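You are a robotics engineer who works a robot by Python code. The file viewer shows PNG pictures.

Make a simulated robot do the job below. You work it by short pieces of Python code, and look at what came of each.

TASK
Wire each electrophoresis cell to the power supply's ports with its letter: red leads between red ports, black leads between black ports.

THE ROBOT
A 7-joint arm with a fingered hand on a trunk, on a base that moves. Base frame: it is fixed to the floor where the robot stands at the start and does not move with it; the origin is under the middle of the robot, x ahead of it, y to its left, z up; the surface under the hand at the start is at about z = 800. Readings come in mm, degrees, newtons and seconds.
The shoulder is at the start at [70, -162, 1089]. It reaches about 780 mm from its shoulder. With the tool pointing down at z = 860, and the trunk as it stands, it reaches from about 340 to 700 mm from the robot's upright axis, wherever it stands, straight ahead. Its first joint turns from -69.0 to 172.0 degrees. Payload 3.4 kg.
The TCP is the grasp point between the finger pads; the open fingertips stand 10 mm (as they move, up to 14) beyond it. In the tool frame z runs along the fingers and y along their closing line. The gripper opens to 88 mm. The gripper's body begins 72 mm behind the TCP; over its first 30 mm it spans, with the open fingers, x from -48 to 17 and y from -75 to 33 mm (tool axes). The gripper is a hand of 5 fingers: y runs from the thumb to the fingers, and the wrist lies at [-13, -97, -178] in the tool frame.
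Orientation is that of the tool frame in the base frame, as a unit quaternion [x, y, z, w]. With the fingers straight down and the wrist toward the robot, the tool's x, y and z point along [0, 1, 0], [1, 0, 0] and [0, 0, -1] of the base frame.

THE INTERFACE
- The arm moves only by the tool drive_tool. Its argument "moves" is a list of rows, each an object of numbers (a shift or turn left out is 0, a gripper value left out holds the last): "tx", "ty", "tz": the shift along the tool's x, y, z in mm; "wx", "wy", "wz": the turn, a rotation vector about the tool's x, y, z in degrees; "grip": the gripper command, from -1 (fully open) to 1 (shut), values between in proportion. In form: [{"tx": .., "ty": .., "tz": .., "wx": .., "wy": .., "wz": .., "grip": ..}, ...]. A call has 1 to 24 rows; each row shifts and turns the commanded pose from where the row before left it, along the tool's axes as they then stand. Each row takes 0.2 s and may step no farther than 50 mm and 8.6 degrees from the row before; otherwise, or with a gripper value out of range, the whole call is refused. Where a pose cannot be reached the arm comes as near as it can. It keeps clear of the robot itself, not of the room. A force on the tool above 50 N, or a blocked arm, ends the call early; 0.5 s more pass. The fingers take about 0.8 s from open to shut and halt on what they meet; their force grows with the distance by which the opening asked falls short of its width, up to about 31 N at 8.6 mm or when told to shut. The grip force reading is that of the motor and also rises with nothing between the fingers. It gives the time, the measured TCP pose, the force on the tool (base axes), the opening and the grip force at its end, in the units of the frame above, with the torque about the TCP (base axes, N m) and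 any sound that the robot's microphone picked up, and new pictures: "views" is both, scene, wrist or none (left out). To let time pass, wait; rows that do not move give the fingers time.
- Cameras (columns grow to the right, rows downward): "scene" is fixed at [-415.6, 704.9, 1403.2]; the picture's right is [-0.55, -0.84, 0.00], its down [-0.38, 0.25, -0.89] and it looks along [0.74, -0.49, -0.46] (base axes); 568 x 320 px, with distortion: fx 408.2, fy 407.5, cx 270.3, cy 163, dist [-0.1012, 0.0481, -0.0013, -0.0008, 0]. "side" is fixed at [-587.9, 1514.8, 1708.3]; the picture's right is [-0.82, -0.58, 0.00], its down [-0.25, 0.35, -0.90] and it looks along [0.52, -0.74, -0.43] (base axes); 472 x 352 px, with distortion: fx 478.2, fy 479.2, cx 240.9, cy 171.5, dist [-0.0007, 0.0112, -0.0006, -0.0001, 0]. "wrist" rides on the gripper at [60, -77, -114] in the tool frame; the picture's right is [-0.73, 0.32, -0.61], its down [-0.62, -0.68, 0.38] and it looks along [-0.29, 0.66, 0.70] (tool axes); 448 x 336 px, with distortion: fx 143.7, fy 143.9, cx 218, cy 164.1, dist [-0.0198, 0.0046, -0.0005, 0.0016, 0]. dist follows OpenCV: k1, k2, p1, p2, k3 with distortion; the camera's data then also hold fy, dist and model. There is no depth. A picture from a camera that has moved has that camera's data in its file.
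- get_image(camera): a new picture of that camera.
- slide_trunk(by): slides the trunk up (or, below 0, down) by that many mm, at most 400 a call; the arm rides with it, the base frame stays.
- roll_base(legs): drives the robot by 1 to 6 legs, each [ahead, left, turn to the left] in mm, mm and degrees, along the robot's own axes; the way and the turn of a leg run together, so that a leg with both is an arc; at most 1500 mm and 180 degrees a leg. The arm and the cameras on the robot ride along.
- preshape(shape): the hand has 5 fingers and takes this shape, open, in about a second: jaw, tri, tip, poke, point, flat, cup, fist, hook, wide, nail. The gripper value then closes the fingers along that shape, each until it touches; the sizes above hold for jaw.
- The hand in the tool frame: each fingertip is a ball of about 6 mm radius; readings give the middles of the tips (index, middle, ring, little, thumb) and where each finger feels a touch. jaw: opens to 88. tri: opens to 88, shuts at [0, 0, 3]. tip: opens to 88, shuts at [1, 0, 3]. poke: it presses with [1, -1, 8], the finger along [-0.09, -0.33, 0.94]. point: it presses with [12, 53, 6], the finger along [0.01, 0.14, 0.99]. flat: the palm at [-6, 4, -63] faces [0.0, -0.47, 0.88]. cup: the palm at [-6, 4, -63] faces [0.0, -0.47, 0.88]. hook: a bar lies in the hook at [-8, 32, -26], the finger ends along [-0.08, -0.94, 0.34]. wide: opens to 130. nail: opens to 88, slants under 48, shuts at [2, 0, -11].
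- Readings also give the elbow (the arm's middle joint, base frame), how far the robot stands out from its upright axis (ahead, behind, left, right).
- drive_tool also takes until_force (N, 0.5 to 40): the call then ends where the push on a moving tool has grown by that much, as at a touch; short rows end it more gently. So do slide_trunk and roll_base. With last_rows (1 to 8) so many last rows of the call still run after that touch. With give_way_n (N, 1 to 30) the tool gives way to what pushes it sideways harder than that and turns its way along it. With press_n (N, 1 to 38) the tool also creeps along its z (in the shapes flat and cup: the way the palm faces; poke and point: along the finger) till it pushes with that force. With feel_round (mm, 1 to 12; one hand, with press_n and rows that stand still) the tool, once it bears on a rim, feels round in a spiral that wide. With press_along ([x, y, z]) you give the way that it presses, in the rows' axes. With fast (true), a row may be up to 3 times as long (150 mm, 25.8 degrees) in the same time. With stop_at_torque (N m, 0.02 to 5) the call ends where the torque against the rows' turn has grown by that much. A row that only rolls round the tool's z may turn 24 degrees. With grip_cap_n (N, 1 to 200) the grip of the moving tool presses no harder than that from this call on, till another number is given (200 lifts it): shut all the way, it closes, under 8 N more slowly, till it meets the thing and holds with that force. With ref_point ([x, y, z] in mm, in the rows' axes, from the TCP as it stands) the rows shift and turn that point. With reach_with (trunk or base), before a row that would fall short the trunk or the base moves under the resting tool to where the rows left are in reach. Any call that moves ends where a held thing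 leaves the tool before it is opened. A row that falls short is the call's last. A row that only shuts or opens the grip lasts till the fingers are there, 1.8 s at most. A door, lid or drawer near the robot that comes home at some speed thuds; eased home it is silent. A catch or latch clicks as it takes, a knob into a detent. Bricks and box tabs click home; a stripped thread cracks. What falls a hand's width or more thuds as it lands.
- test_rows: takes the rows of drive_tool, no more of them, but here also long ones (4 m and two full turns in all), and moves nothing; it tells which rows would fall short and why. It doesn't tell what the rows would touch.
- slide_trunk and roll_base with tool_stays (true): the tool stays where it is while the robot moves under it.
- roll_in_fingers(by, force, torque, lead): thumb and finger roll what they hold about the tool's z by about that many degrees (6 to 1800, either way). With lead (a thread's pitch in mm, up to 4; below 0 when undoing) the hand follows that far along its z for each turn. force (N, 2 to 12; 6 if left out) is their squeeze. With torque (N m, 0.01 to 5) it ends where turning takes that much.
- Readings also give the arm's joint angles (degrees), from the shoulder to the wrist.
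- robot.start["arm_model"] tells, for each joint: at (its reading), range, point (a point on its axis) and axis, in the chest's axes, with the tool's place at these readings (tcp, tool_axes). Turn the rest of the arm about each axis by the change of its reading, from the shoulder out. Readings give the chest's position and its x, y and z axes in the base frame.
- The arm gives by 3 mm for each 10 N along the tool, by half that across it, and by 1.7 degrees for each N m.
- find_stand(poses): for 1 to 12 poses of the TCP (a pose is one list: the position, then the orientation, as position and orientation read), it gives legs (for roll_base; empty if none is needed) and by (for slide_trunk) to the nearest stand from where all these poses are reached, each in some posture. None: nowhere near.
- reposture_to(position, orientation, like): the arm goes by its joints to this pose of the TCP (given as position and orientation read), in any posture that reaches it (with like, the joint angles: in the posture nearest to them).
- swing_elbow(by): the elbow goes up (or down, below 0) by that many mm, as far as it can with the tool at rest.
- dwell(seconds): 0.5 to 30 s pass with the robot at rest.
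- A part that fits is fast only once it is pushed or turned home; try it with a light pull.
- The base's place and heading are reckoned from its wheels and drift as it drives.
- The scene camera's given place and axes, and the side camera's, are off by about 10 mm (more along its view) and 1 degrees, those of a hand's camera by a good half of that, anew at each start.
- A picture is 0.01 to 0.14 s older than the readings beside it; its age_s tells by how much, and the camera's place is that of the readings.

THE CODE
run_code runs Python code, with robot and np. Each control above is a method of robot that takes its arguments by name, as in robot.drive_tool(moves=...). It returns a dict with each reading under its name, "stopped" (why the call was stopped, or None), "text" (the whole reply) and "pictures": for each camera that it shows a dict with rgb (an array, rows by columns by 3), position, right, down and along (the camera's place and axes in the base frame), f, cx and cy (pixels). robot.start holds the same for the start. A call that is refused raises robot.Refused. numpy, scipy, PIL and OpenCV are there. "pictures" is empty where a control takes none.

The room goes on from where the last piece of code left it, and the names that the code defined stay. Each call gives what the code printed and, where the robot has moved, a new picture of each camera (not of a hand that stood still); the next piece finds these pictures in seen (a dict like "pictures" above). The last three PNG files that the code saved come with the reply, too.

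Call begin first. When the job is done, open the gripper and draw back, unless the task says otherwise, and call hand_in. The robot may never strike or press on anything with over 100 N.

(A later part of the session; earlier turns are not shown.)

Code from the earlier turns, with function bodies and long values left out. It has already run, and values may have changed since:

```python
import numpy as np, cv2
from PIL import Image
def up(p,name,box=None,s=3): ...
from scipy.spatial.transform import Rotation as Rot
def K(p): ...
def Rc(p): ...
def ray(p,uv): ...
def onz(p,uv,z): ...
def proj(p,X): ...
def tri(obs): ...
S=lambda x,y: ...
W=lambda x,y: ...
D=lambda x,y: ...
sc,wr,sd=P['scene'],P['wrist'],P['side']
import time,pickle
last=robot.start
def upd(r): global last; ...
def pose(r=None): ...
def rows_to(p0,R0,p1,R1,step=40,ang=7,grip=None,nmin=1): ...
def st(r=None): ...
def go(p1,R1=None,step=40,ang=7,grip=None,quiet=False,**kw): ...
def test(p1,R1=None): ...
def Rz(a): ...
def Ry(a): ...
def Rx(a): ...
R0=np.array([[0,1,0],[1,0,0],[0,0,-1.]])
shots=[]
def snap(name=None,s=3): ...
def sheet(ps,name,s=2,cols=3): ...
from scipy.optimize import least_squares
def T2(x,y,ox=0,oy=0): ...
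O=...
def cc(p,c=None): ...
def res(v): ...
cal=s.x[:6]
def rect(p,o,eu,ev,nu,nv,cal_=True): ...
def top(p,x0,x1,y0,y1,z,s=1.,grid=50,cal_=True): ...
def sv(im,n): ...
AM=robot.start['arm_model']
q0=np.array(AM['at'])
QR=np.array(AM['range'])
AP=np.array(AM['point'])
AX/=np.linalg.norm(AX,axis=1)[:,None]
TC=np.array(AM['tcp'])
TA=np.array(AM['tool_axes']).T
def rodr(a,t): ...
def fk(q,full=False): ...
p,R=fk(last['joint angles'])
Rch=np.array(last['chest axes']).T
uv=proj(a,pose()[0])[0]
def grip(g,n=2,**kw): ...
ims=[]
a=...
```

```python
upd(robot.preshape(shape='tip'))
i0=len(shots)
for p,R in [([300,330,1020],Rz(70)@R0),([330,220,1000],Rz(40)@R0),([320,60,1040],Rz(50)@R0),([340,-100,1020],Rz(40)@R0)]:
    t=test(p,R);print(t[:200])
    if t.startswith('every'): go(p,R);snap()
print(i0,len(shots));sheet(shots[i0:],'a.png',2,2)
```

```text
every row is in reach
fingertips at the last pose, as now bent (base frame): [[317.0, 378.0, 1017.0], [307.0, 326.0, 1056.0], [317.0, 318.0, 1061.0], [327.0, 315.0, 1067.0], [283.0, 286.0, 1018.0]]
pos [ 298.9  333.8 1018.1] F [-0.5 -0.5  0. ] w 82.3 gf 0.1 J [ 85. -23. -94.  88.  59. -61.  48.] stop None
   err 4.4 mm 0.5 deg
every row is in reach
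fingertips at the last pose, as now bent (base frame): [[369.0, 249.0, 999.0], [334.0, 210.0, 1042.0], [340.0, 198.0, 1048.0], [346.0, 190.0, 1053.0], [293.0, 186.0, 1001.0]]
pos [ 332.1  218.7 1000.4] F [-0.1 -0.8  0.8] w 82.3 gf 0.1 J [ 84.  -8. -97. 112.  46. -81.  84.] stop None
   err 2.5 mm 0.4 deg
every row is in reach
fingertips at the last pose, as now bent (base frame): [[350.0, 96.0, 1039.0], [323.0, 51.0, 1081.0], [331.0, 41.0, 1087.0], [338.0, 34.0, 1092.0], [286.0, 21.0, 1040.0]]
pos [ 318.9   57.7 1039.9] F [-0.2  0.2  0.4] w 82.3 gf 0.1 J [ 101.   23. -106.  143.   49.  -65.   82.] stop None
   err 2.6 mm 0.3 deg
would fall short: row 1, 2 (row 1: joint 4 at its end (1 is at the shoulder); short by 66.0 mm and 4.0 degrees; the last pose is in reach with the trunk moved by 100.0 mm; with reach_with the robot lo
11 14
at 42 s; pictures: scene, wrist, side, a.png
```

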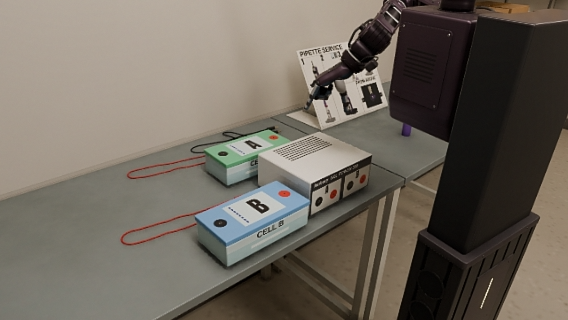

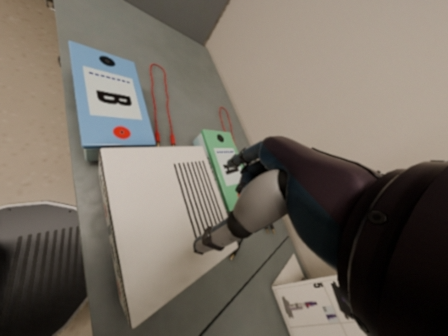

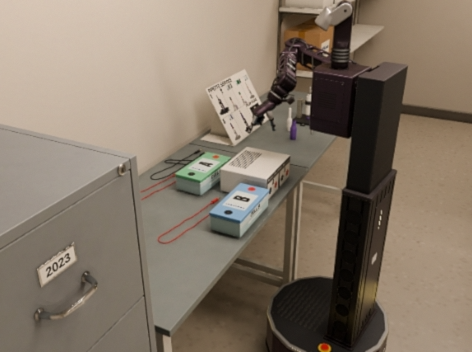

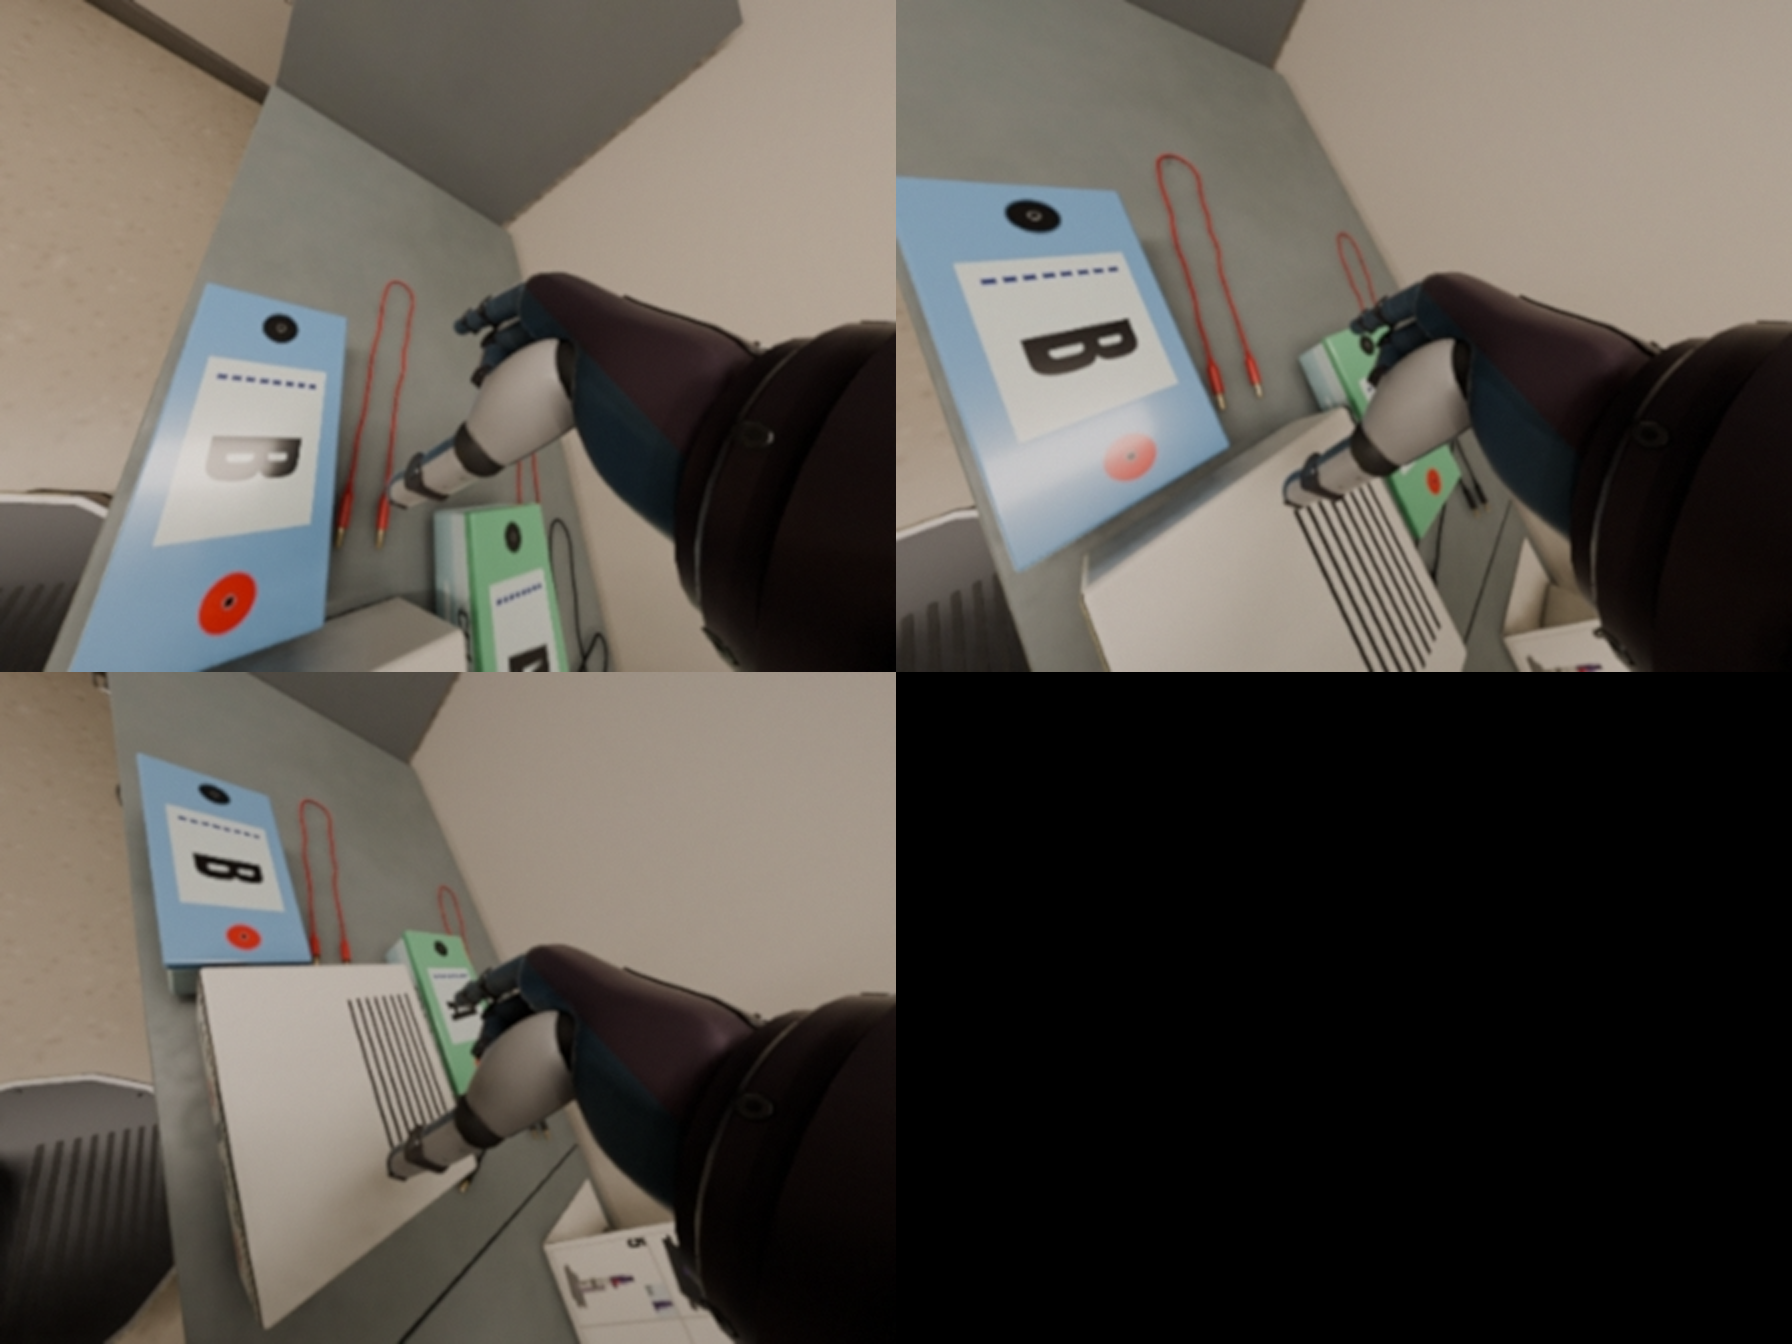

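```python
O[10]={k:W(*v) for k,v in dict(Br=(308,795),Bb=(321,518),M1=(387,558),M2=(387,718),M3=(218,754),M4=(240,563),D1=(405,489),D2=(415,805),D3=(162,893),D4=(219,481),Ab=(641,702),Ar=(677,934),r1a=(440,742),r1b=(489,735),S1=(565,793),S4=(204,937)).items()}
O[11]={k:T2(*v) for k,v in dict(Br=(228,602),Bb=(281,328),M1=(326,372),M2=(308,522),M3=(152,547),M4=(210,356),D1=(347,317),D2=(324,626),D4=(208,283),Ab=(513,537),r1a=(338,548),r1b=(379,547),S1=(461,630)).items()}
O[12]={k:T2(*v,896) for k,v in dict(Br=(1131,456),Bb=(1034,215),M1=(1123,253),M2=(1179,384),M3=(1018,442),M4=(954,264),D1=(1115,191),D2=(1228,446),D3=(1017,570),Ar=(1434,482),r1a=(1222,409),r1b=(1260,396),S1=(1346,408),S4=(1084,595)).items()}
O[13]={k:T2(*v,0,672) for k,v in dict(Br=(244,936),Bb=(214,793),M1=(264,828),M2=(284,911),M3=(180,902),M4=(165,804),D1=(269,797),D2=(310,959),D3=(164,963),D4=(138,753),Ab=(440,948),S1=(403,964),S4=(201,968),S3=(265,1328),S2=(477,1166)).items()}
O[0]['S2']=W(380,563);O[1]['S2']=W(563,743);O[2]['S2']=W(766,852);O[2]['S1']=W(450,759);O[4]['S1']=T2(181,359)
O[13].pop('S3')
names=sorted({k for o in O.values() for k in o})
X0=np.array([tri([(cc(shots[i]),o[n]) for i,o in O.items() if n in o])[0] for n in names])
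s=least_squares(res,np.r_[cal,X0.ravel()],loss='soft_l1',f_scale=.5)
cal=s.x[:6];print(np.round(cal,2).tolist(),'rms',np.sqrt(np.mean(s.fun**2)))
LM=dict(zip(names,s.x[6:].reshape(-1,3)))
for n in names:print(n,LM[n])
for i,o in O.items():
    e=proj(cc(shots[i]),[LM[n] for n in o])-np.array(list(o.values()));print(i,e.mean(0).round(2).tolist(),np.abs(e).max().round(2))
q=cc(shots[13]);print('S3',onz(q,T2(265,1328,0,672),LM['S1'][2]))
for n,uv in dict(edge1=(150,1050),edge2=(185,1340),card=(545,1246),card2=(590,1180),seam=(400,1342)).items():print(n,onz(q,T2(*uv,0,672),799))
q=cc(shots[11])
for n,uv in dict(edge=(277,86),cab=(505,228),edge2=(50,660)).items():print(n,onz(q,T2(*uv),799))
print('cardtop',tri([(cc(shots[0]),W(815,324)),(cc(shots[7]),T2(558,139))]))
```

```text
[-3.54, -3.34, -3.62, 0.13, -0.16, -0.47] rms 0.44223995793672366
Ab [513.9 256.5 876.6]
Ar [533.4  73.1 876.8]
Bb [226.1 408.8 875.6]
Br [252.3 225.6 875.9]
C1 [569.3 288.4 875.7]
C2 [594.5  52.7 875.7]
C3 [477.6  40.4 876.5]
C4 [452.1 280.5 867.1]
D1 [281.  447.6 870.4]
D2 [313.7 208.3 876.6]
D3 [197.1 191.3 872. ]
D4 [163.8 427.6 872.1]
L1 [560.7 225.9 876.4]
L2 [572.7 112.  876.7]
L3 [487.3 101.8 876.5]
L4 [474.6 216.7 877.7]
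M1 [274.5 381.6 875. ]
M2 [290.1 265.6 874.7]
M3 [204.1 253.5 874.2]
M4 [187.6 369.9 871.9]
S1 [414.6 199.9 904.1]
S2 [447.8 -34.5 905.4]
S4 [220.6 171.8 905. ]
k1a [480.4 -46.1 804.3]
k1b [501.8 -83.3 804.6]
k2a [698.2 -67.8 807.1]
k2b [734.5 -77.7 807.9]
r1a [343.7 241.3 803.6]
r1b [388.2 240.2 803.1]
r2a [613.4 152.9 808.9]
r2b [657.4 149.  805.4]
0 [0.02, 0.06] 0.68
1 [0.04, 0.16] 1.4
2 [-0.1, -0.12] 0.98
3 [0.07, 0.09] 0.88
4 [0.19, -0.22] 0.92
5 [-0.11, -0.05] 0.42
6 [0.24, 0.76] 1.16
7 [-0.0, -0.31] 0.68
8 [0.23, 0.06] 1.33
9 [-0.15, -0.16] 0.74
10 [0.3, 0.22] 3.43
11 [-0.33, 0.38] 1.12
12 [-0.25, -0.16] 1.48
13 [-0.02, -0.01] 0.77
S3 [253.6 -61.8 904.1]
edge1 [186.8 139.8 799. ]
edge2 [217.7 -83.  799. ]
card [ 645.3 -213.   799. ]
card2 [ 840.5 -186.1  799. ]
seam [ 384.2 -179.8  799. ]
edge [ 88.9 870.7 799. ]
cab [672.2 966.9 799. ]
edge2 [179.5 191.6 799. ]
cardtop (array([ 782.9, -184.2, 1063.8]), array([0.6, 0.6]))
at 42 s; pictures: none, as the robot has not moved
```

```python
print('chest corners',tri([(sc,(379,177)),(sd,(308,166))]),tri([(sc,(390,87)),(sd,(311,113))]))
print('column top',tri([(sc,(464,66)),(sd,(355,98))]))
# world = frame of the first survey. Boxes: centre xy, half sizes, angle, z0,z1
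BOX=dict(table=((500,150),(315,1200),8,700,799.5),cellA=((523.6,164.8),(60,120),6.1,800,877),cellB=((239,317),(60,120),8.1,800,877),
 ps=((334,69),(99,119),8.1,800,906),wall=((925,160),(110,1500),8,0,2500),cab=((380,1170),(330,240),8,0,1330),card=((765,-390),(100,190),8,800,1070),pip=((430,-620),(150,130),8,800,980))
def sdist(P_,skip=()):
    out={}
    for n,(c,h,a,z0,z1) in BOX.items():
        if n in skip: continue
        L=(P_-np.array([c[0],c[1],(z0+z1)/2]))@Rz(a);d=np.abs(L)-np.array([h[0],h[1],(z1-z0)/2])
        out[n]=np.linalg.norm(np.maximum(d,0),axis=1)+np.minimum(d.max(1),0)
    return out
# hand spheres in the tool frame (tips left out)
HS=np.array([[3,24,-12,7],[7,31,-30,8],[10,30,-55,9],[10,26,-78,11],[-7,28,-28,8],[-7,5,-27,8],[-22,27,-32,8],[-22,3,-32,8],[-37,26,-40,8],[-34,3,-40,8],[-38,22,-75,10],
 [0,-21,-14,8],[3,-30,-40,10],[5,-30,-65,14],[-12,-20,-100,30],[-12,-55,-130,42],[-13,-97,-178,45],[66,-88,-126,24]],float)
def clear(p,R,q=None,stand=None,skip=()):
    P_=HS[:,:3]@R.T+p;r=HS[:,3]
    if q is not None:
        Rb=Rz(stand[2]);o=np.array([stand[0],stand[1],stand[3]]);pts=fk(q,True)[2]@Rb.T+o
        ar=np.array([pts[3]+(pts[5]-pts[3])*t for t in np.linspace(0,1,5)]+[pts[1]+(pts[3]-pts[1])*t for t in np.linspace(0,1,5)])
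        ch=np.array([[x,y,-200] for x in(-70,0,70) for y in(-70,0,70)])@Rb.T+o
        P_=np.vstack([P_,ar,ch]);r=np.r_[r,[50]*10,[45]*9]
    d={n:(v-r) for n,v in sdist(P_,skip).items()}
    n=min(d,key=lambda k:d[k].min());return round(float(d[n].min()),1),n,int(d[n].argmin())
def ik(p,R,stand,qi,it=60):
    Rb=Rz(stand[2]);pt=Rb.T@(np.array(p,float)-np.array([stand[0],stand[1],stand[3]]));Rt=Rb.T@R
    q=np.array(qi,float)
    for k in range(it):
        pp,RR,pts,axs=fk(q,True)
        e=np.r_[(pt-pp)/200,Rot.from_matrix(Rt@RR.T).as_rotvec()]
        J=np.vstack([np.cross(axs,pp-pts).T/200,axs.T])
        lo=q-QR[:,0];hi=QR[:,1]-q
        g=(np.exp(-lo/12)-np.exp(-hi/12))*0.15
        Jp=J.T@np.linalg.inv(J@J.T+1e-3*np.eye(6))
        dq=Jp@e+((np.eye(7)-Jp@J)@g if k<it-8 else 0)
        m=np.abs(dq).max()
        if m>.4:dq*=.4/m
        q=np.clip(q+np.degrees(dq),QR[:,0],QR[:,1])
    pp,RR=fk(q);err=np.linalg.norm(pt-pp)+200*Rot.from_matrix(Rt@RR.T).magnitude()
    return q,err,np.minimum(q-QR[:,0],QR[:,1]-q).min()
def Rpin(d,beta,yh):
    """tool orientation with pin along d, pin at beta from z toward x, tool y nearest to yh"""
    d=np.array(d,float);d/=np.linalg.norm(d);y=np.array(yh,float);y=y-d*(y@d);y/=np.linalg.norm(y)
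    b=np.radians(beta);n=np.cross(y,d)
    z=np.cos(b)*d-np.sin(b)*n;x=np.sin(b)*d+np.cos(b)*n
    return np.array([x,y,z]).T
def hv(a): return np.array([np.cos(np.radians(a)),np.sin(np.radians(a)),0])
print(Rpin([0,1,0],90,[1,0,0]).round(2),Rpin([0,1,0],55,[1,0,0]).round(2))
QH=np.array([95,15,-110,95,60,-55,85.])
def best(poses,xs,ys,hs,zs,qi=QH,n=5):
    out=[]
    for x in xs:
     for y in ys:
      for h in hs:
       for z in zs:
        s_=(x,y,h,z);m=99;qs=[];cl=(99,)
        for p,R in poses:
            q,e,mm=ik(p,R,s_,qi,30)
            if e>2: m=-1;break
            m=min(m,mm);qs.append(q.round());cl=min(cl,clear(np.array(p,float),R,q,s_))
        if m>=0: out.append((round(m,1),s_,cl,qs))
    out.sort(key=lambda t:-t[0])
    for o in out[:n]:print(o)
    return out
t0=time.time()
dS=hv(8.1)
for roll in (0,20,35):
    yh=-hv(98.1)*np.cos(np.radians(roll))+np.array([0,0,1])*np.sin(np.radians(roll))
    R=Rpin(dS,55,yh);print('roll',roll,'wrist',R@[-13,-97,-178])
    best([(np.array([222,60,835.]),R)],[-350,-250,-150],[100,250,400],[-30,0],[1050,1200,1350],n=3)
print(time.time()-t0)
```

```text
chest corners (array([139. ,  41.3, 944.8]), array([4.6, 4.6])) (array([ 145.9,   35.3, 1154.1]), array([0.3, 0.3]))
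column top (array([  -5.5,   19.6, 1231.1]), array([1.4, 1.4]))
[[ 0.  1.  0.]
 [ 1.  0.  0.]
 [ 0.  0. -1.]] [[ 0.   1.   0. ]
 [ 0.8  0.   0.6]
 [ 0.6  0.  -0.8]]
roll 0 wrist [-125.3   80.1  138.4]
(np.float64(20.9), (-350, 400, -30, 1200), (10.6, 'ps', 0), [array([ 67.,   9., -98.,  58.,  21., -60., 143.])])
(np.float64(20.8), (-250, 400, -30, 1350), (10.6, 'ps', 0), [array([ 42.,  13., -87.,  55.,  -7., -52., 151.])])
(np.float64(18.5), (-150, 400, -30, 1350), (10.6, 'ps', 0), [array([ 32.,  30., -83.,  82., -16., -63., 153.])])
roll 20 wrist [-131.1  121.2   96.8]
(np.float64(13.8), (-250, 400, -30, 1350), (10.6, 'ps', 0), [array([ 38.,   4., -89.,  41., -28., -61., 158.])])
(np.float64(10.9), (-350, 400, -30, 1200), (10.6, 'ps', 0), [array([ 61.,   3., -98.,  53.,  -0., -70., 145.])])
(np.float64(9.2), (-150, 400, -30, 1350), (10.6, 'ps', 0), [array([ 25.,  22., -79.,  72., -39., -72., 151.])])
roll 35 wrist [-134.   141.3   57.7]
(np.float64(7.6), (-350, 400, -30, 1200), (1.7, 'cellB', 17), [array([ 56.,  -3., -98.,  42., -17., -73., 145.])])
(np.float64(6.8), (-150, 250, -30, 1200), (1.7, 'cellB', 17), [array([ -5.,  -3., -49.,  97., -83., -74., 109.])])
(np.float64(6.7), (-150, 400, -30, 1350), (1.7, 'cellB', 17), [array([ 19.,  14., -72.,  58., -60., -74., 152.])])
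4.716510534286499
at 42 s; pictures: none, as the robot has not moved
```

```python
def clear(p,R,q=None,stand=None,skip=()):
    P_=HS[:,:3]@R.T+p;r=HS[:,3]
    if q is not None:
        Rb=Rz(stand[2]);o=np.array([stand[0],stand[1],stand[3]]);pts=fk(q,True)[2]@Rb.T+o
        ar=np.array([pts[3]+(pts[5]-pts[3])*t for t in np.linspace(0,1,5)]+[pts[1]+(pts[3]-pts[1])*t for t in np.linspace(0,1,5)])
        ch=np.array([[x,y,-120] for x in(20,95) for y in(-40,40)]+[[-60,y,780-stand[3]] for y in(-40,40)])@Rb.T+o
        P_=np.vstack([P_,ar,ch]);r=np.r_[r,[50]*10,[45]*4,[60]*2]
    d={n:(v-r) for n,v in sdist(P_,skip).items()}
    n=min(d,key=lambda k:d[k].min());return round(float(d[n].min()),1),n,int(d[n].argmin())
def Rsup(roll,beta=55): return Rpin(dS,beta,-hv(98.1)*np.cos(np.radians(roll))-np.array([0,0,1])*np.sin(np.radians(roll)))
for roll in (20,35,50):
    R=Rsup(roll);print('roll',roll,'wrist',R@[-13,-97,-178])
    best([(np.array([222,60,835.]),R)],[-350,-250,-150],[100,250,400],[-30,0],[1050,1200,1350],n=4)
for yaw in (0,30,60,90):
    R=Rpin([0,0,-1],55,hv(yaw));print('cell yaw',yaw,'wrist',R@[-13,-97,-178])
    best([(np.array([514,256,897.]),R)],[-150,-50,20],[100,250,400,550],[-30,0],[1100,1250],n=3)
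```

```text
roll 20 wrist [-117.8   27.5  163.2]
(np.float64(33.3), (-350, 400, -30, 1200), (10.6, 'ps', 0), [array([ 70.,  12., -97.,  54.,  48., -48., 132.])])
(np.float64(29.0), (-250, 400, -30, 1350), (10.6, 'ps', 0), [array([ 49.,  18., -91.,  55.,  22., -38., 143.])])
(np.float64(22.6), (-250, 400, -30, 1200), (10.6, 'ps', 0), [array([ 67.,  31., -97.,  89.,  34., -58., 147.])])
(np.float64(22.3), (-150, 400, -30, 1350), (10.6, 'ps', 0), [array([ 38.,  35., -85.,  82.,   8., -47., 150.])])
roll 35 wrist [-111.6  -15.8  169. ]
(np.float64(40.7), (-250, 400, -30, 1350), (10.6, 'ps', 0), [array([  54.,   18., -100.,   47.,   62.,  -25.,  122.])])
(np.float64(35.6), (-350, 400, 0, 1350), (10.6, 'ps', 0), [array([  54.,   37., -109.,   38.,   97.,  -15.,  110.])])
(np.float64(34.8), (-250, 400, -30, 1200), (10.6, 'ps', 0), [array([ 70.,  33., -98.,  83.,  56., -46., 137.])])
(np.float64(34.3), (-350, 400, -30, 1200), (10.6, 'ps', 0), [array([ 71.,  11., -95.,  44.,  76., -43., 112.])])
roll 50 wrist [-105.5  -59.1  163.2]
(np.float64(45.6), (-350, 400, 0, 1200), (10.6, 'ps', 0), [array([  70.,   59., -101.,   68.,  102.,  -32.,  108.])])
(np.float64(42.2), (-150, 400, -30, 1200), (10.6, 'ps', 0), [array([  68.,   51., -100.,   98.,   70.,  -37.,  130.])])
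(np.float64(40.7), (-250, 400, -30, 1200), (10.6, 'ps', 0), [array([ 69.,  33., -97.,  74.,  84., -40., 116.])])
(np.float64(40.6), (-250, 400, 0, 1200), (10.6, 'ps', 0), [array([  69.,   75., -106.,   94.,   81.,  -26.,  129.])])
cell yaw 0 wrist [-97.  138.4 112.7]
(np.float64(20.1), (-150, 550, 0, 1250), (17.4, 'cellA', 0), [array([  74.,   16., -121.,   42.,   32.,  -61.,   50.])])
(np.float64(13.4), (-50, 550, -30, 1250), (17.4, 'cellA', 0), [array([  72.,  -10., -120.,   48.,   23.,  -67.,   48.])])
(np.float64(9.8), (-150, 550, 0, 1100), (17.4, 'cellA', 0), [array([  98.,   25., -128.,   68.,   44.,  -71.,   46.])])
cell yaw 30 wrist [-153.2   71.3  112.7]
(np.float64(28.2), (-150, 550, 0, 1250), (17.4, 'cellA', 0), [array([  76.,   35., -119.,   67.,    4.,  -44.,   51.])])
(np.float64(27.2), (-50, 550, -30, 1250), (17.4, 'cellA', 0), [array([  75.,    8., -120.,   72.,    3.,  -49.,   46.])])
(np.float64(27.1), (-150, 550, 0, 1100), (17.4, 'cellA', 0), [array([  97.,   44., -120.,   87.,   23.,  -51.,   34.])])
cell yaw 60 wrist [-168.3  -14.8  112.7]
(np.float64(46.6), (-150, 550, 0, 1250), (17.4, 'cellA', 0), [array([  66.,   46., -100.,   65.,  -34.,   -9.,   57.])])
(np.float64(33.6), (-50, 550, -30, 1250), (17.4, 'cellA', 0), [array([  73.,   19., -113.,   71.,  -26.,  -13.,   49.])])
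(np.float64(29.9), (-50, 550, 0, 1250), (17.4, 'cellA', 0), [array([  73.,   60., -117.,   94.,  -36.,  -27.,   60.])])
cell yaw 90 wrist [-138.4  -97.   112.7]
(np.float64(58.2), (-150, 400, 0, 1250), (-14.8, 'ps', 17), [array([ 61.,  36., -87.,  60., -30.,  15.,  32.])])
(np.float64(54.8), (-50, 550, 0, 1250), (-14.8, 'ps', 17), [array([ 43.,  61., -69.,  75., -26.,  26.,  19.])])
(np.float64(53.5), (20, 550, -30, 1250), (-14.8, 'ps', 17), [array([ 61.,  33., -90.,  72., -36.,  27.,  27.])])
at 42 s; pictures: none, as the robot has not moved
```

```python
def stand_now():
    b=last['robot x, y, heading'];return (b[0],b[1],b[2],last['chest position'][2])
def base_to(x,y,h,**kw):
    b=last['robot x, y, heading'];d=Rz(b[2]).T@np.array([x-b[0],y-b[1],0]);legs=[]
    if np.linalg.norm(d)>3: legs.append([float(d[0]),float(d[1]),0.])
    if abs(h-b[2])>.5: legs.append([0.,0.,float(h-b[2])])
    if legs: r=upd(robot.roll_base(legs=legs,**kw));print('base',r['robot x, y, heading'],r['stopped'])
best([(np.array([388.5,273,808.]),R0),(np.array([388.5,273,950.]),R0)],[-200,-150,-100,-50],[250,350,450,550],[0],[1150,1240],n=4)
go([480,60,1040],Rz(10)@R0)
base_to(-130,400,0)
st()
print(test([388,300,980],R0))
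```

```text
(np.float64(32.0), (-200, 450, 0, 1240), (13.5, 'table', 0), [array([  72.,   34., -115.,   73.,   36.,  -34.,   80.]), array([  91.,   43., -115.,   92.,   51.,  -47.,   71.])])
(np.float64(30.9), (-200, 550, 0, 1150), (13.5, 'table', 0), [array([  85.,   50., -116.,   81.,   55.,  -32.,   57.]), array([ 103.,   56., -114.,   91.,   72.,  -47.,   45.])])
(np.float64(30.1), (-150, 550, 0, 1150), (13.5, 'table', 0), [array([  85.,   58., -117.,   95.,   43.,  -36.,   68.]), array([ 106.,   64., -115.,  105.,   65.,  -51.,   52.])])
(np.float64(29.8), (-150, 550, 0, 1240), (13.5, 'table', 0), [array([  72.,   51., -117.,   82.,   30.,  -27.,   80.]), array([  92.,   61., -116.,  101.,   51.,  -42.,   61.])])
pos [ 481.4   60.5 1039.7] F [0.4 0.5 0.3] w 82.3 gf 0.0 J [ 106.   14. -112.  111.   60.  -68.   97.] stop None
   err 1.5 mm 0.4 deg
base [-128.2, 392.2, -0.3] None
pos [ 351.9  453.9 1039.7] F [ 0.8  0.1 -0.4] w 82.3 gf 0.0 J [ 106.   14. -112.  111.   60.  -68.   97.] stop None
every row is in reach
fingertips at the last pose, as now bent (base frame): [[437.0, 300.0, 979.0], [385.0, 292.0, 1021.0], [382.0, 279.0, 1027.0], [381.0, 269.0, 1032.0], [338.0, 300.0, 979.0]]
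at 47 s; pictures: scene, wrist, side
```

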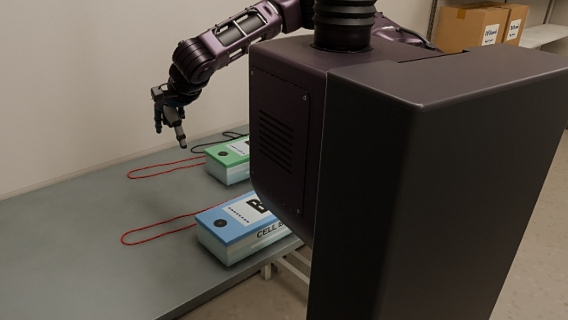

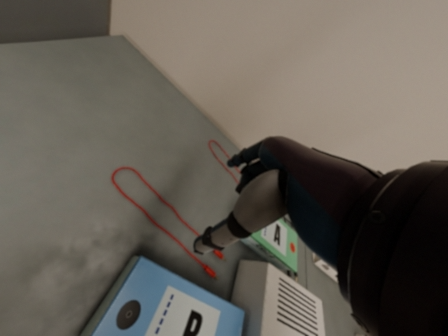

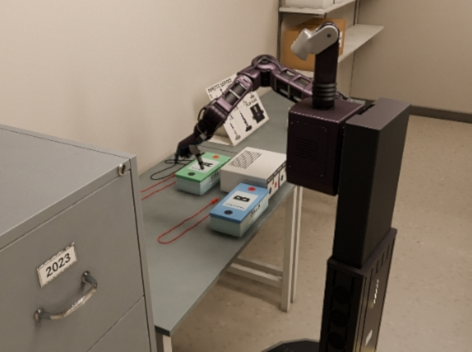

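```python
go([390,290,960],R0)
upd(robot.preshape(shape='tri'));grip(0.3)
a=snap()
go([389,255,915],R0);b=snap('b.png')
sv(np.hstack([top(a,320,420,220,320,805,7,10),top(b,320,420,220,320,805,7,10)]),'a.png')
print(last['fingertips'],last['width'])
```

```text
pos [389.6 289.  960. ] F [-0.5 -0.7  0.1] w 82.3 gf 0.0 J [  99.   37. -122.  112.   44.  -59.   95.] stop None
   err 1.1 mm 0.3 deg
pos [389.4 256.4 915.3] F [ 0.5  0.5 -0.2] w 31.7 gf 0.0 J [  91.   41. -123.  108.   35.  -54.   95.] stop None
   err 1.5 mm 0.0 deg
[[7.8, 20.5, 2.7], [-6.9, 22.0, 3.2], [-21.0, -6.3, -45.9], [-30.8, -7.0, -51.9], [-0.4, -21.9, 2.2]] 31.7
at 52 s; pictures: scene, wrist, side, b.png, a.png
```

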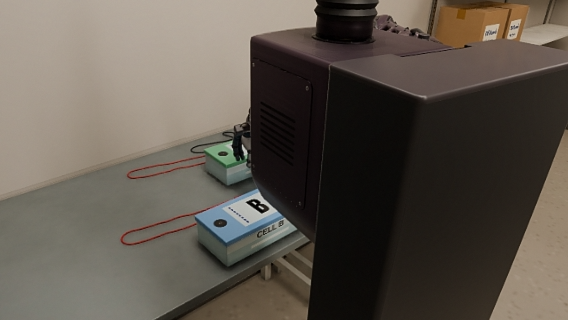

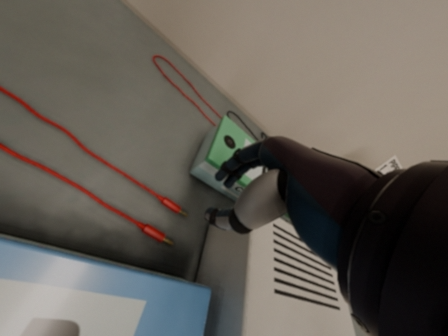

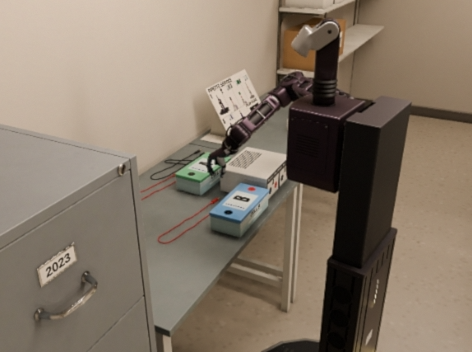

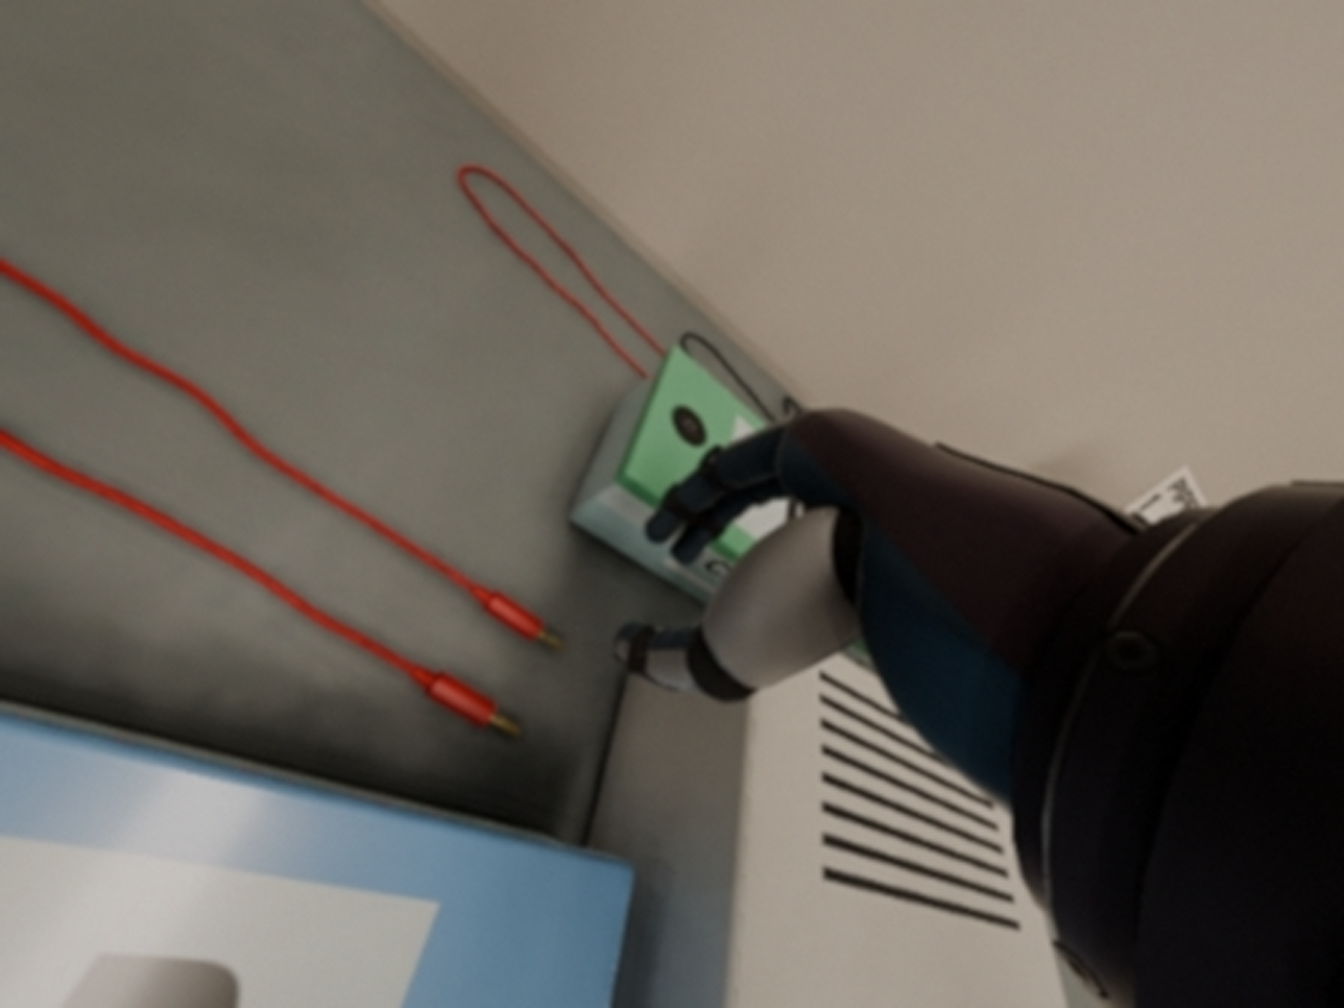

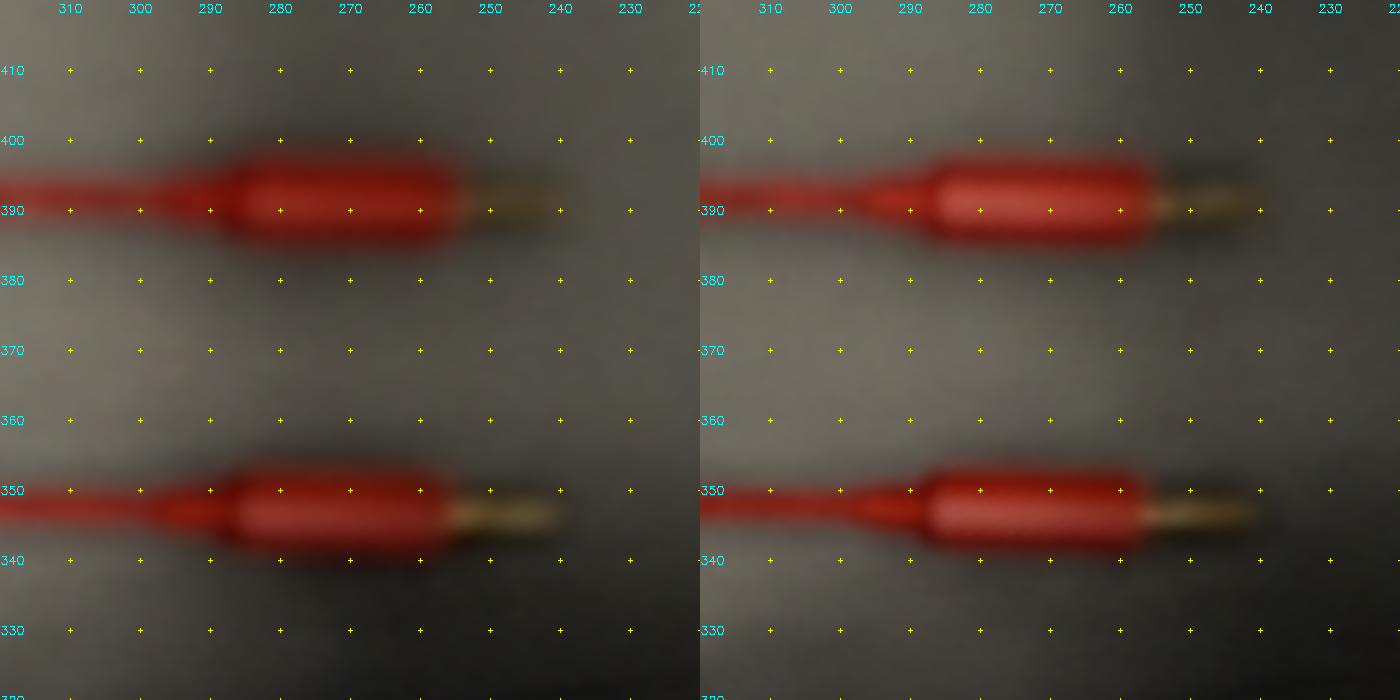

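```python
def fine(p,R=None,tol=.5,n=3,**kw):
    for i in range(n):
        r=go(p,R,quiet=True,**kw)
        if r['stopped'] or np.linalg.norm(pose()[0]-p)<tol:break
    return r
def crop(p,name=None,box=(160,140,270,250),s=8):
    im=cv2.resize(p['rgb'][box[1]:box[3],box[0]:box[2]],None,fx=s,fy=s,interpolation=cv2.INTER_CUBIC)
    if name: sv(im,name)
    return im
go([391.3,271.5,900],R0,grip=0.42,quiet=True)
go([391.3,271.5,830],R0,step=20,until_force=5);fine([391.3,271.5,820],R0);st()
a=snap()
r=go([391.3,271.5,803],R0,step=1.5,until_force=3);print(r['text'])
b=snap()
sv(np.hstack([crop(a,s=6),crop(b,s=6)]),'a.png')
```

```text
pos [393.5 270.5 833. ] F [0.2 0.1 0.3] w 23.6 gf 0.0 J [  79.   34. -123.   96.   26.  -49.  100.] stop None
   err 3.9 mm 0.8 deg
pos [391.9 272.6 820.8] F [-0.4  0.4  0.1] w 23.6 gf 0.0 J [  76.   34. -122.   94.   24.  -50.  102.] stop None
pos [390.5 271.4 810.6] F [ 0.3 -0.7  0.3] w 23.7 gf 0.1 J [  76.   33. -124.   94.   23.  -49.  104.] stop stopped in row 8: the force on the tool changed by as much as was asked; the commanded pose now lies on the row's line, as far along as the tool got
   err 7.6 mm 0.3 deg
clock: 59.9
position: [390.5, 271.4, 810.6]
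orientation: [0.708, 0.707, 0.002, 0.001]
force: [0.3, -0.7, 0.3]
wrist_torque: [-0.02, 0.01, 0.03]
width: 23.7
gripper_force: 0.1
shape: tri
fingertips: [[7.2, 19.0, 3.7], [-7.5, 17.9, 3.6], [-21.2, -6.0, -46.4], [-30.8, -7.0, -51.9], [-0.2, -19.0, 3.1]]
joint angles: [76.4, 32.8, -123.6, 93.6, 22.9, -48.9, 103.5]
elbow: [199.2, 84.2, 1160.9]
joints allow a turn about the tool's z of: [110.0, -120.0]
trunk travel left (down, up): [-726.0, 214.0]
robot x, y, heading: [-128.2, 392.2, -0.3]
stands out: [570.0, 261.0, 261.0, 387.0]
chest position: [-128.5, 392.2, 1239.8]
chest axes: [[1.0, -0.0044, -0.0009], [0.0044, 1.0, 0.0014], [0.0009, -0.0014, 1.0]]
stopped in row 8: the force on the tool changed by as much as was asked; the commanded pose now lies on the row's line, as far along as the tool got
at 60 s; pictures: scene, wrist, side, a.png
```

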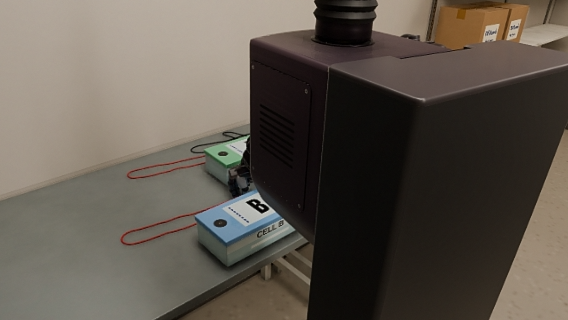

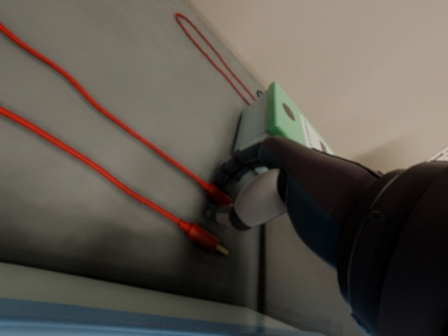

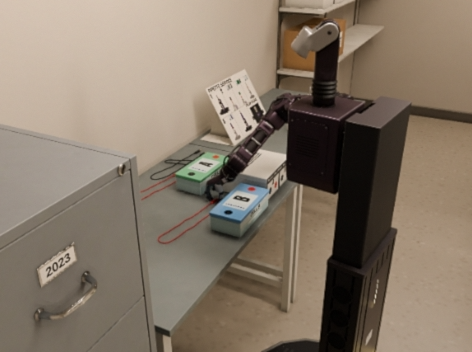

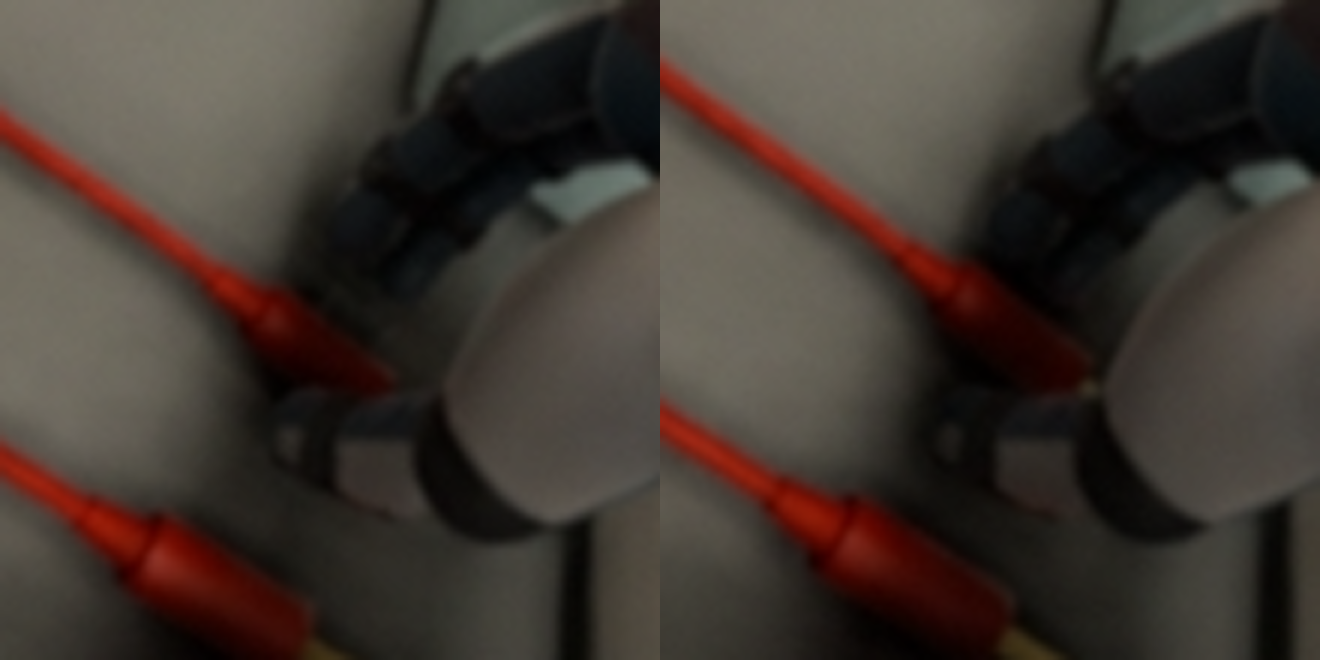

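```python
r=upd(robot.drive_tool(moves=[dict(tz=0.5)]))
r=grip(1,1,grip_cap_n=7);print(r['text'])
a=snap()
r=upd(robot.drive_tool(moves=[dict(tz=-5)]*4));print(r['text'])
b=snap()
sv(np.hstack([crop(a,s=6),crop(b,s=6)]),'a.png')
```

```text
clock: 61.6
position: [388.7, 272.9, 810.6]
orientation: [0.708, 0.707, 0.002, 0.0]
force: [-2.0, -0.2, 5.3]
mean force: [-0.86, -0.16, 4.07]
wrist_torque: [0.01, 0.08, 0.02]
width: 7.2
gripper_force: 0.0
shape: tri
fingertips: [[6.6, 10.6, 3.5], [-6.0, 9.3, 3.8], [-21.2, -6.0, -46.4], [-30.8, -7.0, -51.9], [0.0, -14.1, 2.8]]
touch: [-, [-6.9, 4.1, 4.1], -, -, [3.2, -15.6, 9.5]]
joint angles: [76.3, 32.7, -123.5, 93.6, 23.0, -48.9, 103.4]
elbow: [199.7, 84.9, 1159.3]
joints allow a turn about the tool's z of: [110.0, -120.0]
trunk travel left (down, up): [-726.0, 214.0]
robot x, y, heading: [-128.2, 392.2, -0.4]
stands out: [562.0, 261.0, 261.0, 386.0]
chest position: [-129.0, 391.4, 1240.0]
chest axes: [[1.0, -0.0044, 0.0], [0.0044, 1.0, 0.0013], [0.0, -0.0013, 1.0]]
clock: 62.9
position: [391.7, 272.7, 830.3]
orientation: [0.708, 0.707, 0.002, 0.001]
force: [1.4, -0.5, -1.1]
wrist_torque: [-0.01, -0.01, -0.01]
width: 0.2
gripper_force: 1.0
shape: tri
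fingertips: [[6.8, 4.5, 2.6], [-8.3, 3.3, 3.0], [-20.5, -6.7, -47.1], [-30.2, -6.8, -53.4], [0.9, -5.2, 2.3]]
joint angles: [78.6, 34.1, -123.0, 96.8, 24.8, -50.6, 101.9]
elbow: [197.4, 79.4, 1170.4]
joints allow a turn about the tool's z of: [110.0, -130.0]
trunk travel left (down, up): [-726.0, 214.0]
robot x, y, heading: [-128.1, 392.2, -0.3]
stands out: [558.0, 261.0, 261.0, 392.0]
chest position: [-129.0, 392.1, 1239.3]
chest axes: [[1.0, -0.0044, -0.0009], [0.0044, 1.0, 0.0014], [0.0009, -0.0014, 1.0]]
at 63 s; pictures: scene, wrist, side, a.png
```

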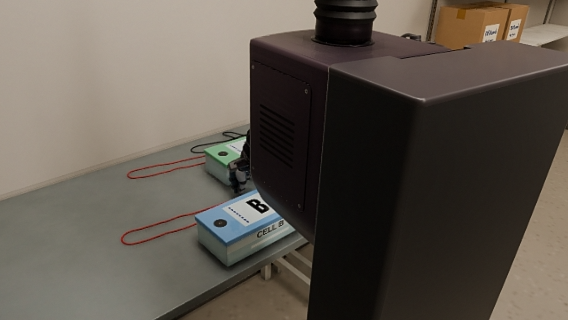

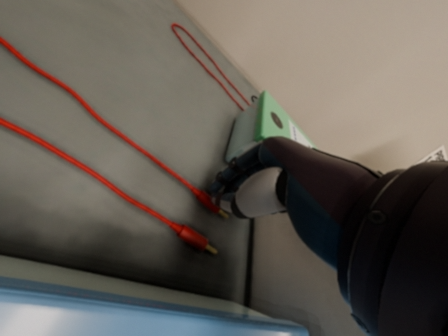

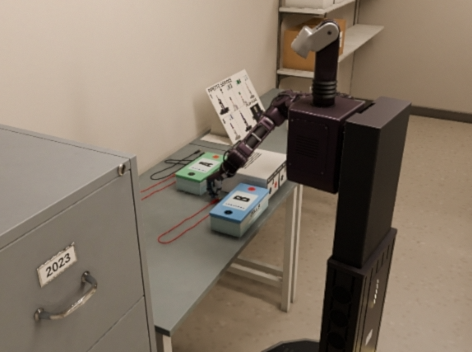

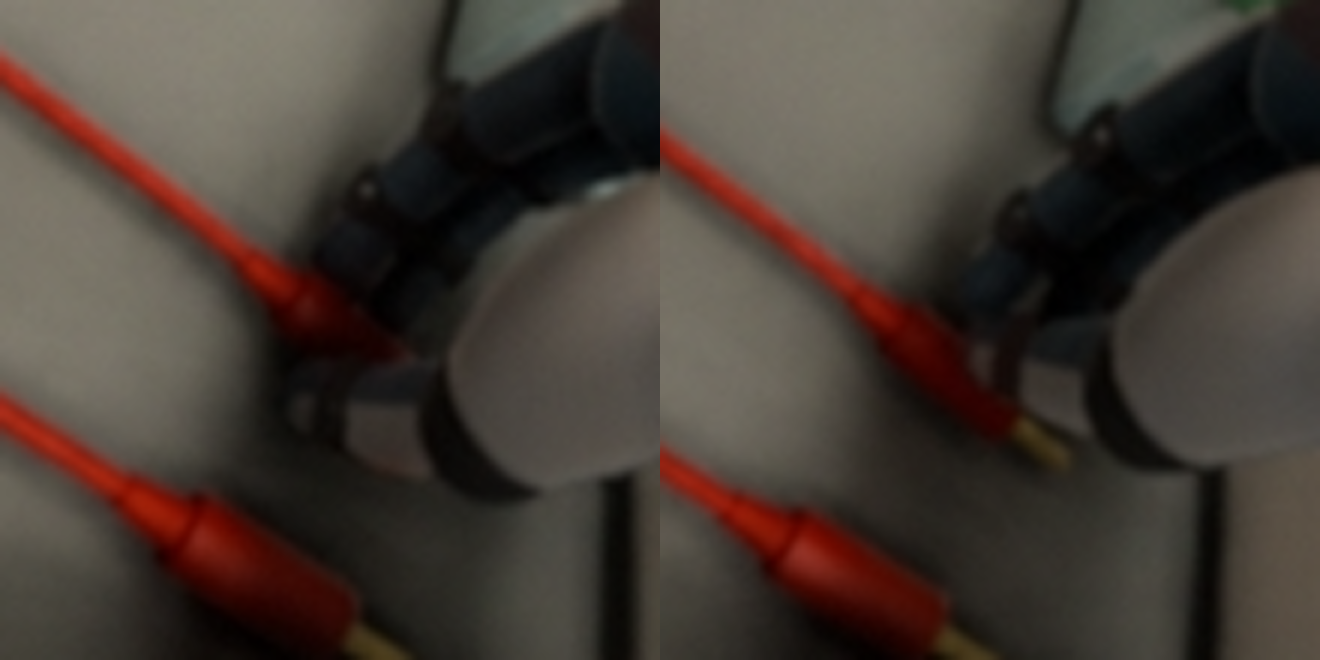

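```python
grip(0.45,2,grip_cap_n=12)
go([391,262,845],R0,step=10,quiet=True)
a=snap()
sv(top(a,330,420,225,315,805,8,10),'a.png');st()
```

```text
pos [389.2 260.6 843.1] F [0.2 1.  0.7] w 23.9 gf 0.1 J [  81.   36. -123.   99.   27.  -51.  100.] stop None
at 65 s; pictures: scene, wrist, side, a.png
```

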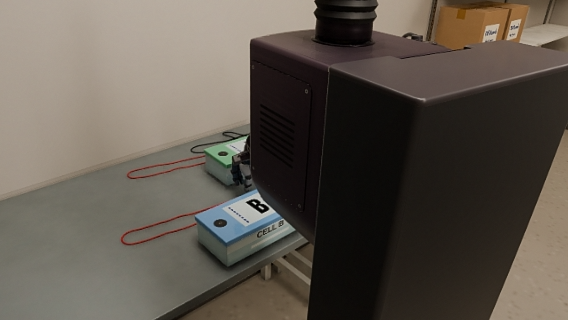

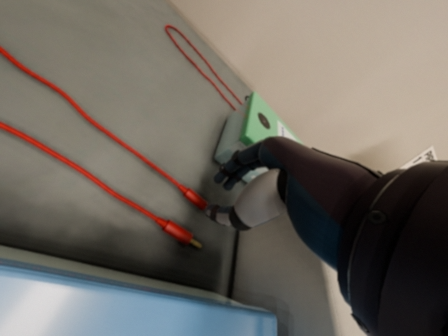

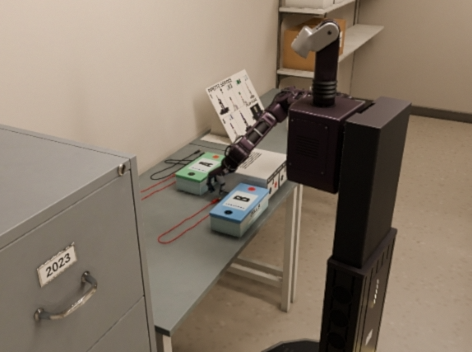

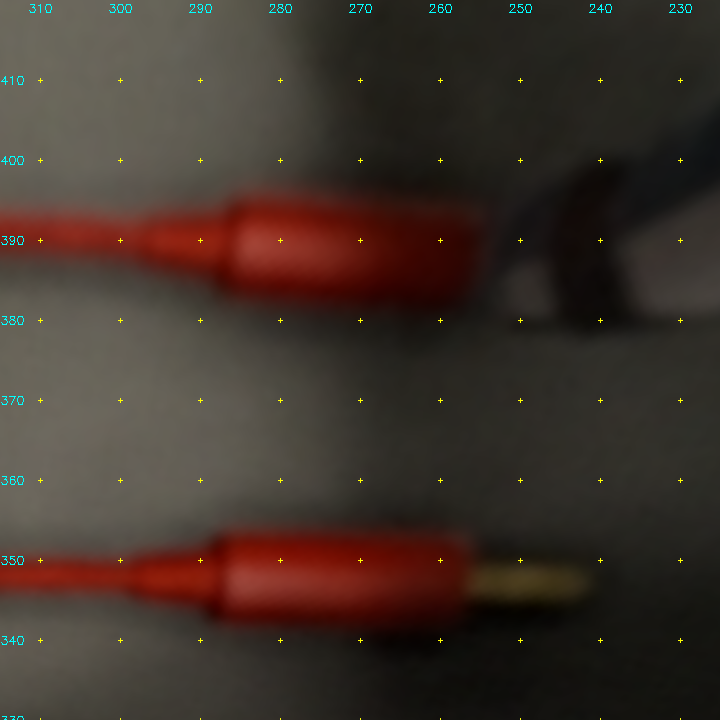

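```python
def hs(r=None):
    r=r or last;print('  w',r['width'],'gf',r['gripper_force'],'tips',[r['fingertips'][i] for i in(0,1,4)],'touch',r.get('touch'),'F',r.get('mean force',r['force']),'pos',r['position'],r.get('sound',''))
go([388.7,271,822],R0,step=10,quiet=True);st()
r=go([388.7,271,803],R0,step=1,until_force=2.5)
for i in range(3): grip(1,3,grip_cap_n=12);hs()
a=snap()
crop(a,'a.png')
```

```text
pos [388.9 270.4 822.5] F [0.  0.2 0. ] w 23.9 gf 0.0 J [  78.   34. -124.   96.   25.  -49.  102.] stop None
pos [387.8 270.4 808.9] F [0.6 0.  0.1] w 24.6 gf 0.0 J [  76.   33. -123.   94.   23.  -48.  103.] stop stopped in row 16: the force on the tool changed by as much as was asked; the commanded pose now lies on the row's line, as far along as the tool got
   err 6.0 mm 0.4 deg
  w 7.0 gf 11.2 tips [[7.0, 7.7, 2.5], [-7.8, 8.0, 3.2], [0.0, -12.0, 2.0]] touch [[7.8, 4.8, 3.8], [-8.7, 3.6, 2.6], None, None, [0.2, -6.9, 3.7]] F [0.0, 0.06, 0.46] pos [387.8, 270.6, 809.0] 
  w 7.0 gf 11.8 tips [[7.0, 7.7, 2.5], [-7.8, 8.0, 3.2], [0.0, -12.0, 2.0]] touch [[7.3, 4.8, 4.2], [-7.3, 3.8, 2.9], None, None, [-0.2, -7.5, 3.7]] F [0.07, -0.08, -0.01] pos [387.9, 270.6, 809.1] 
  w 7.0 gf 12.5 tips [[7.0, 7.7, 2.5], [-7.8, 8.0, 3.2], [0.0, -12.0, 2.0]] touch [[6.7, 4.5, 4.1], [-8.5, 4.7, 3.2], None, None, [0.5, -6.5, 2.1]] F [-0.2, -0.26, 0.0] pos [387.9, 270.5, 809.1]
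at 73 s; pictures: scene, wrist, side, a.png
```

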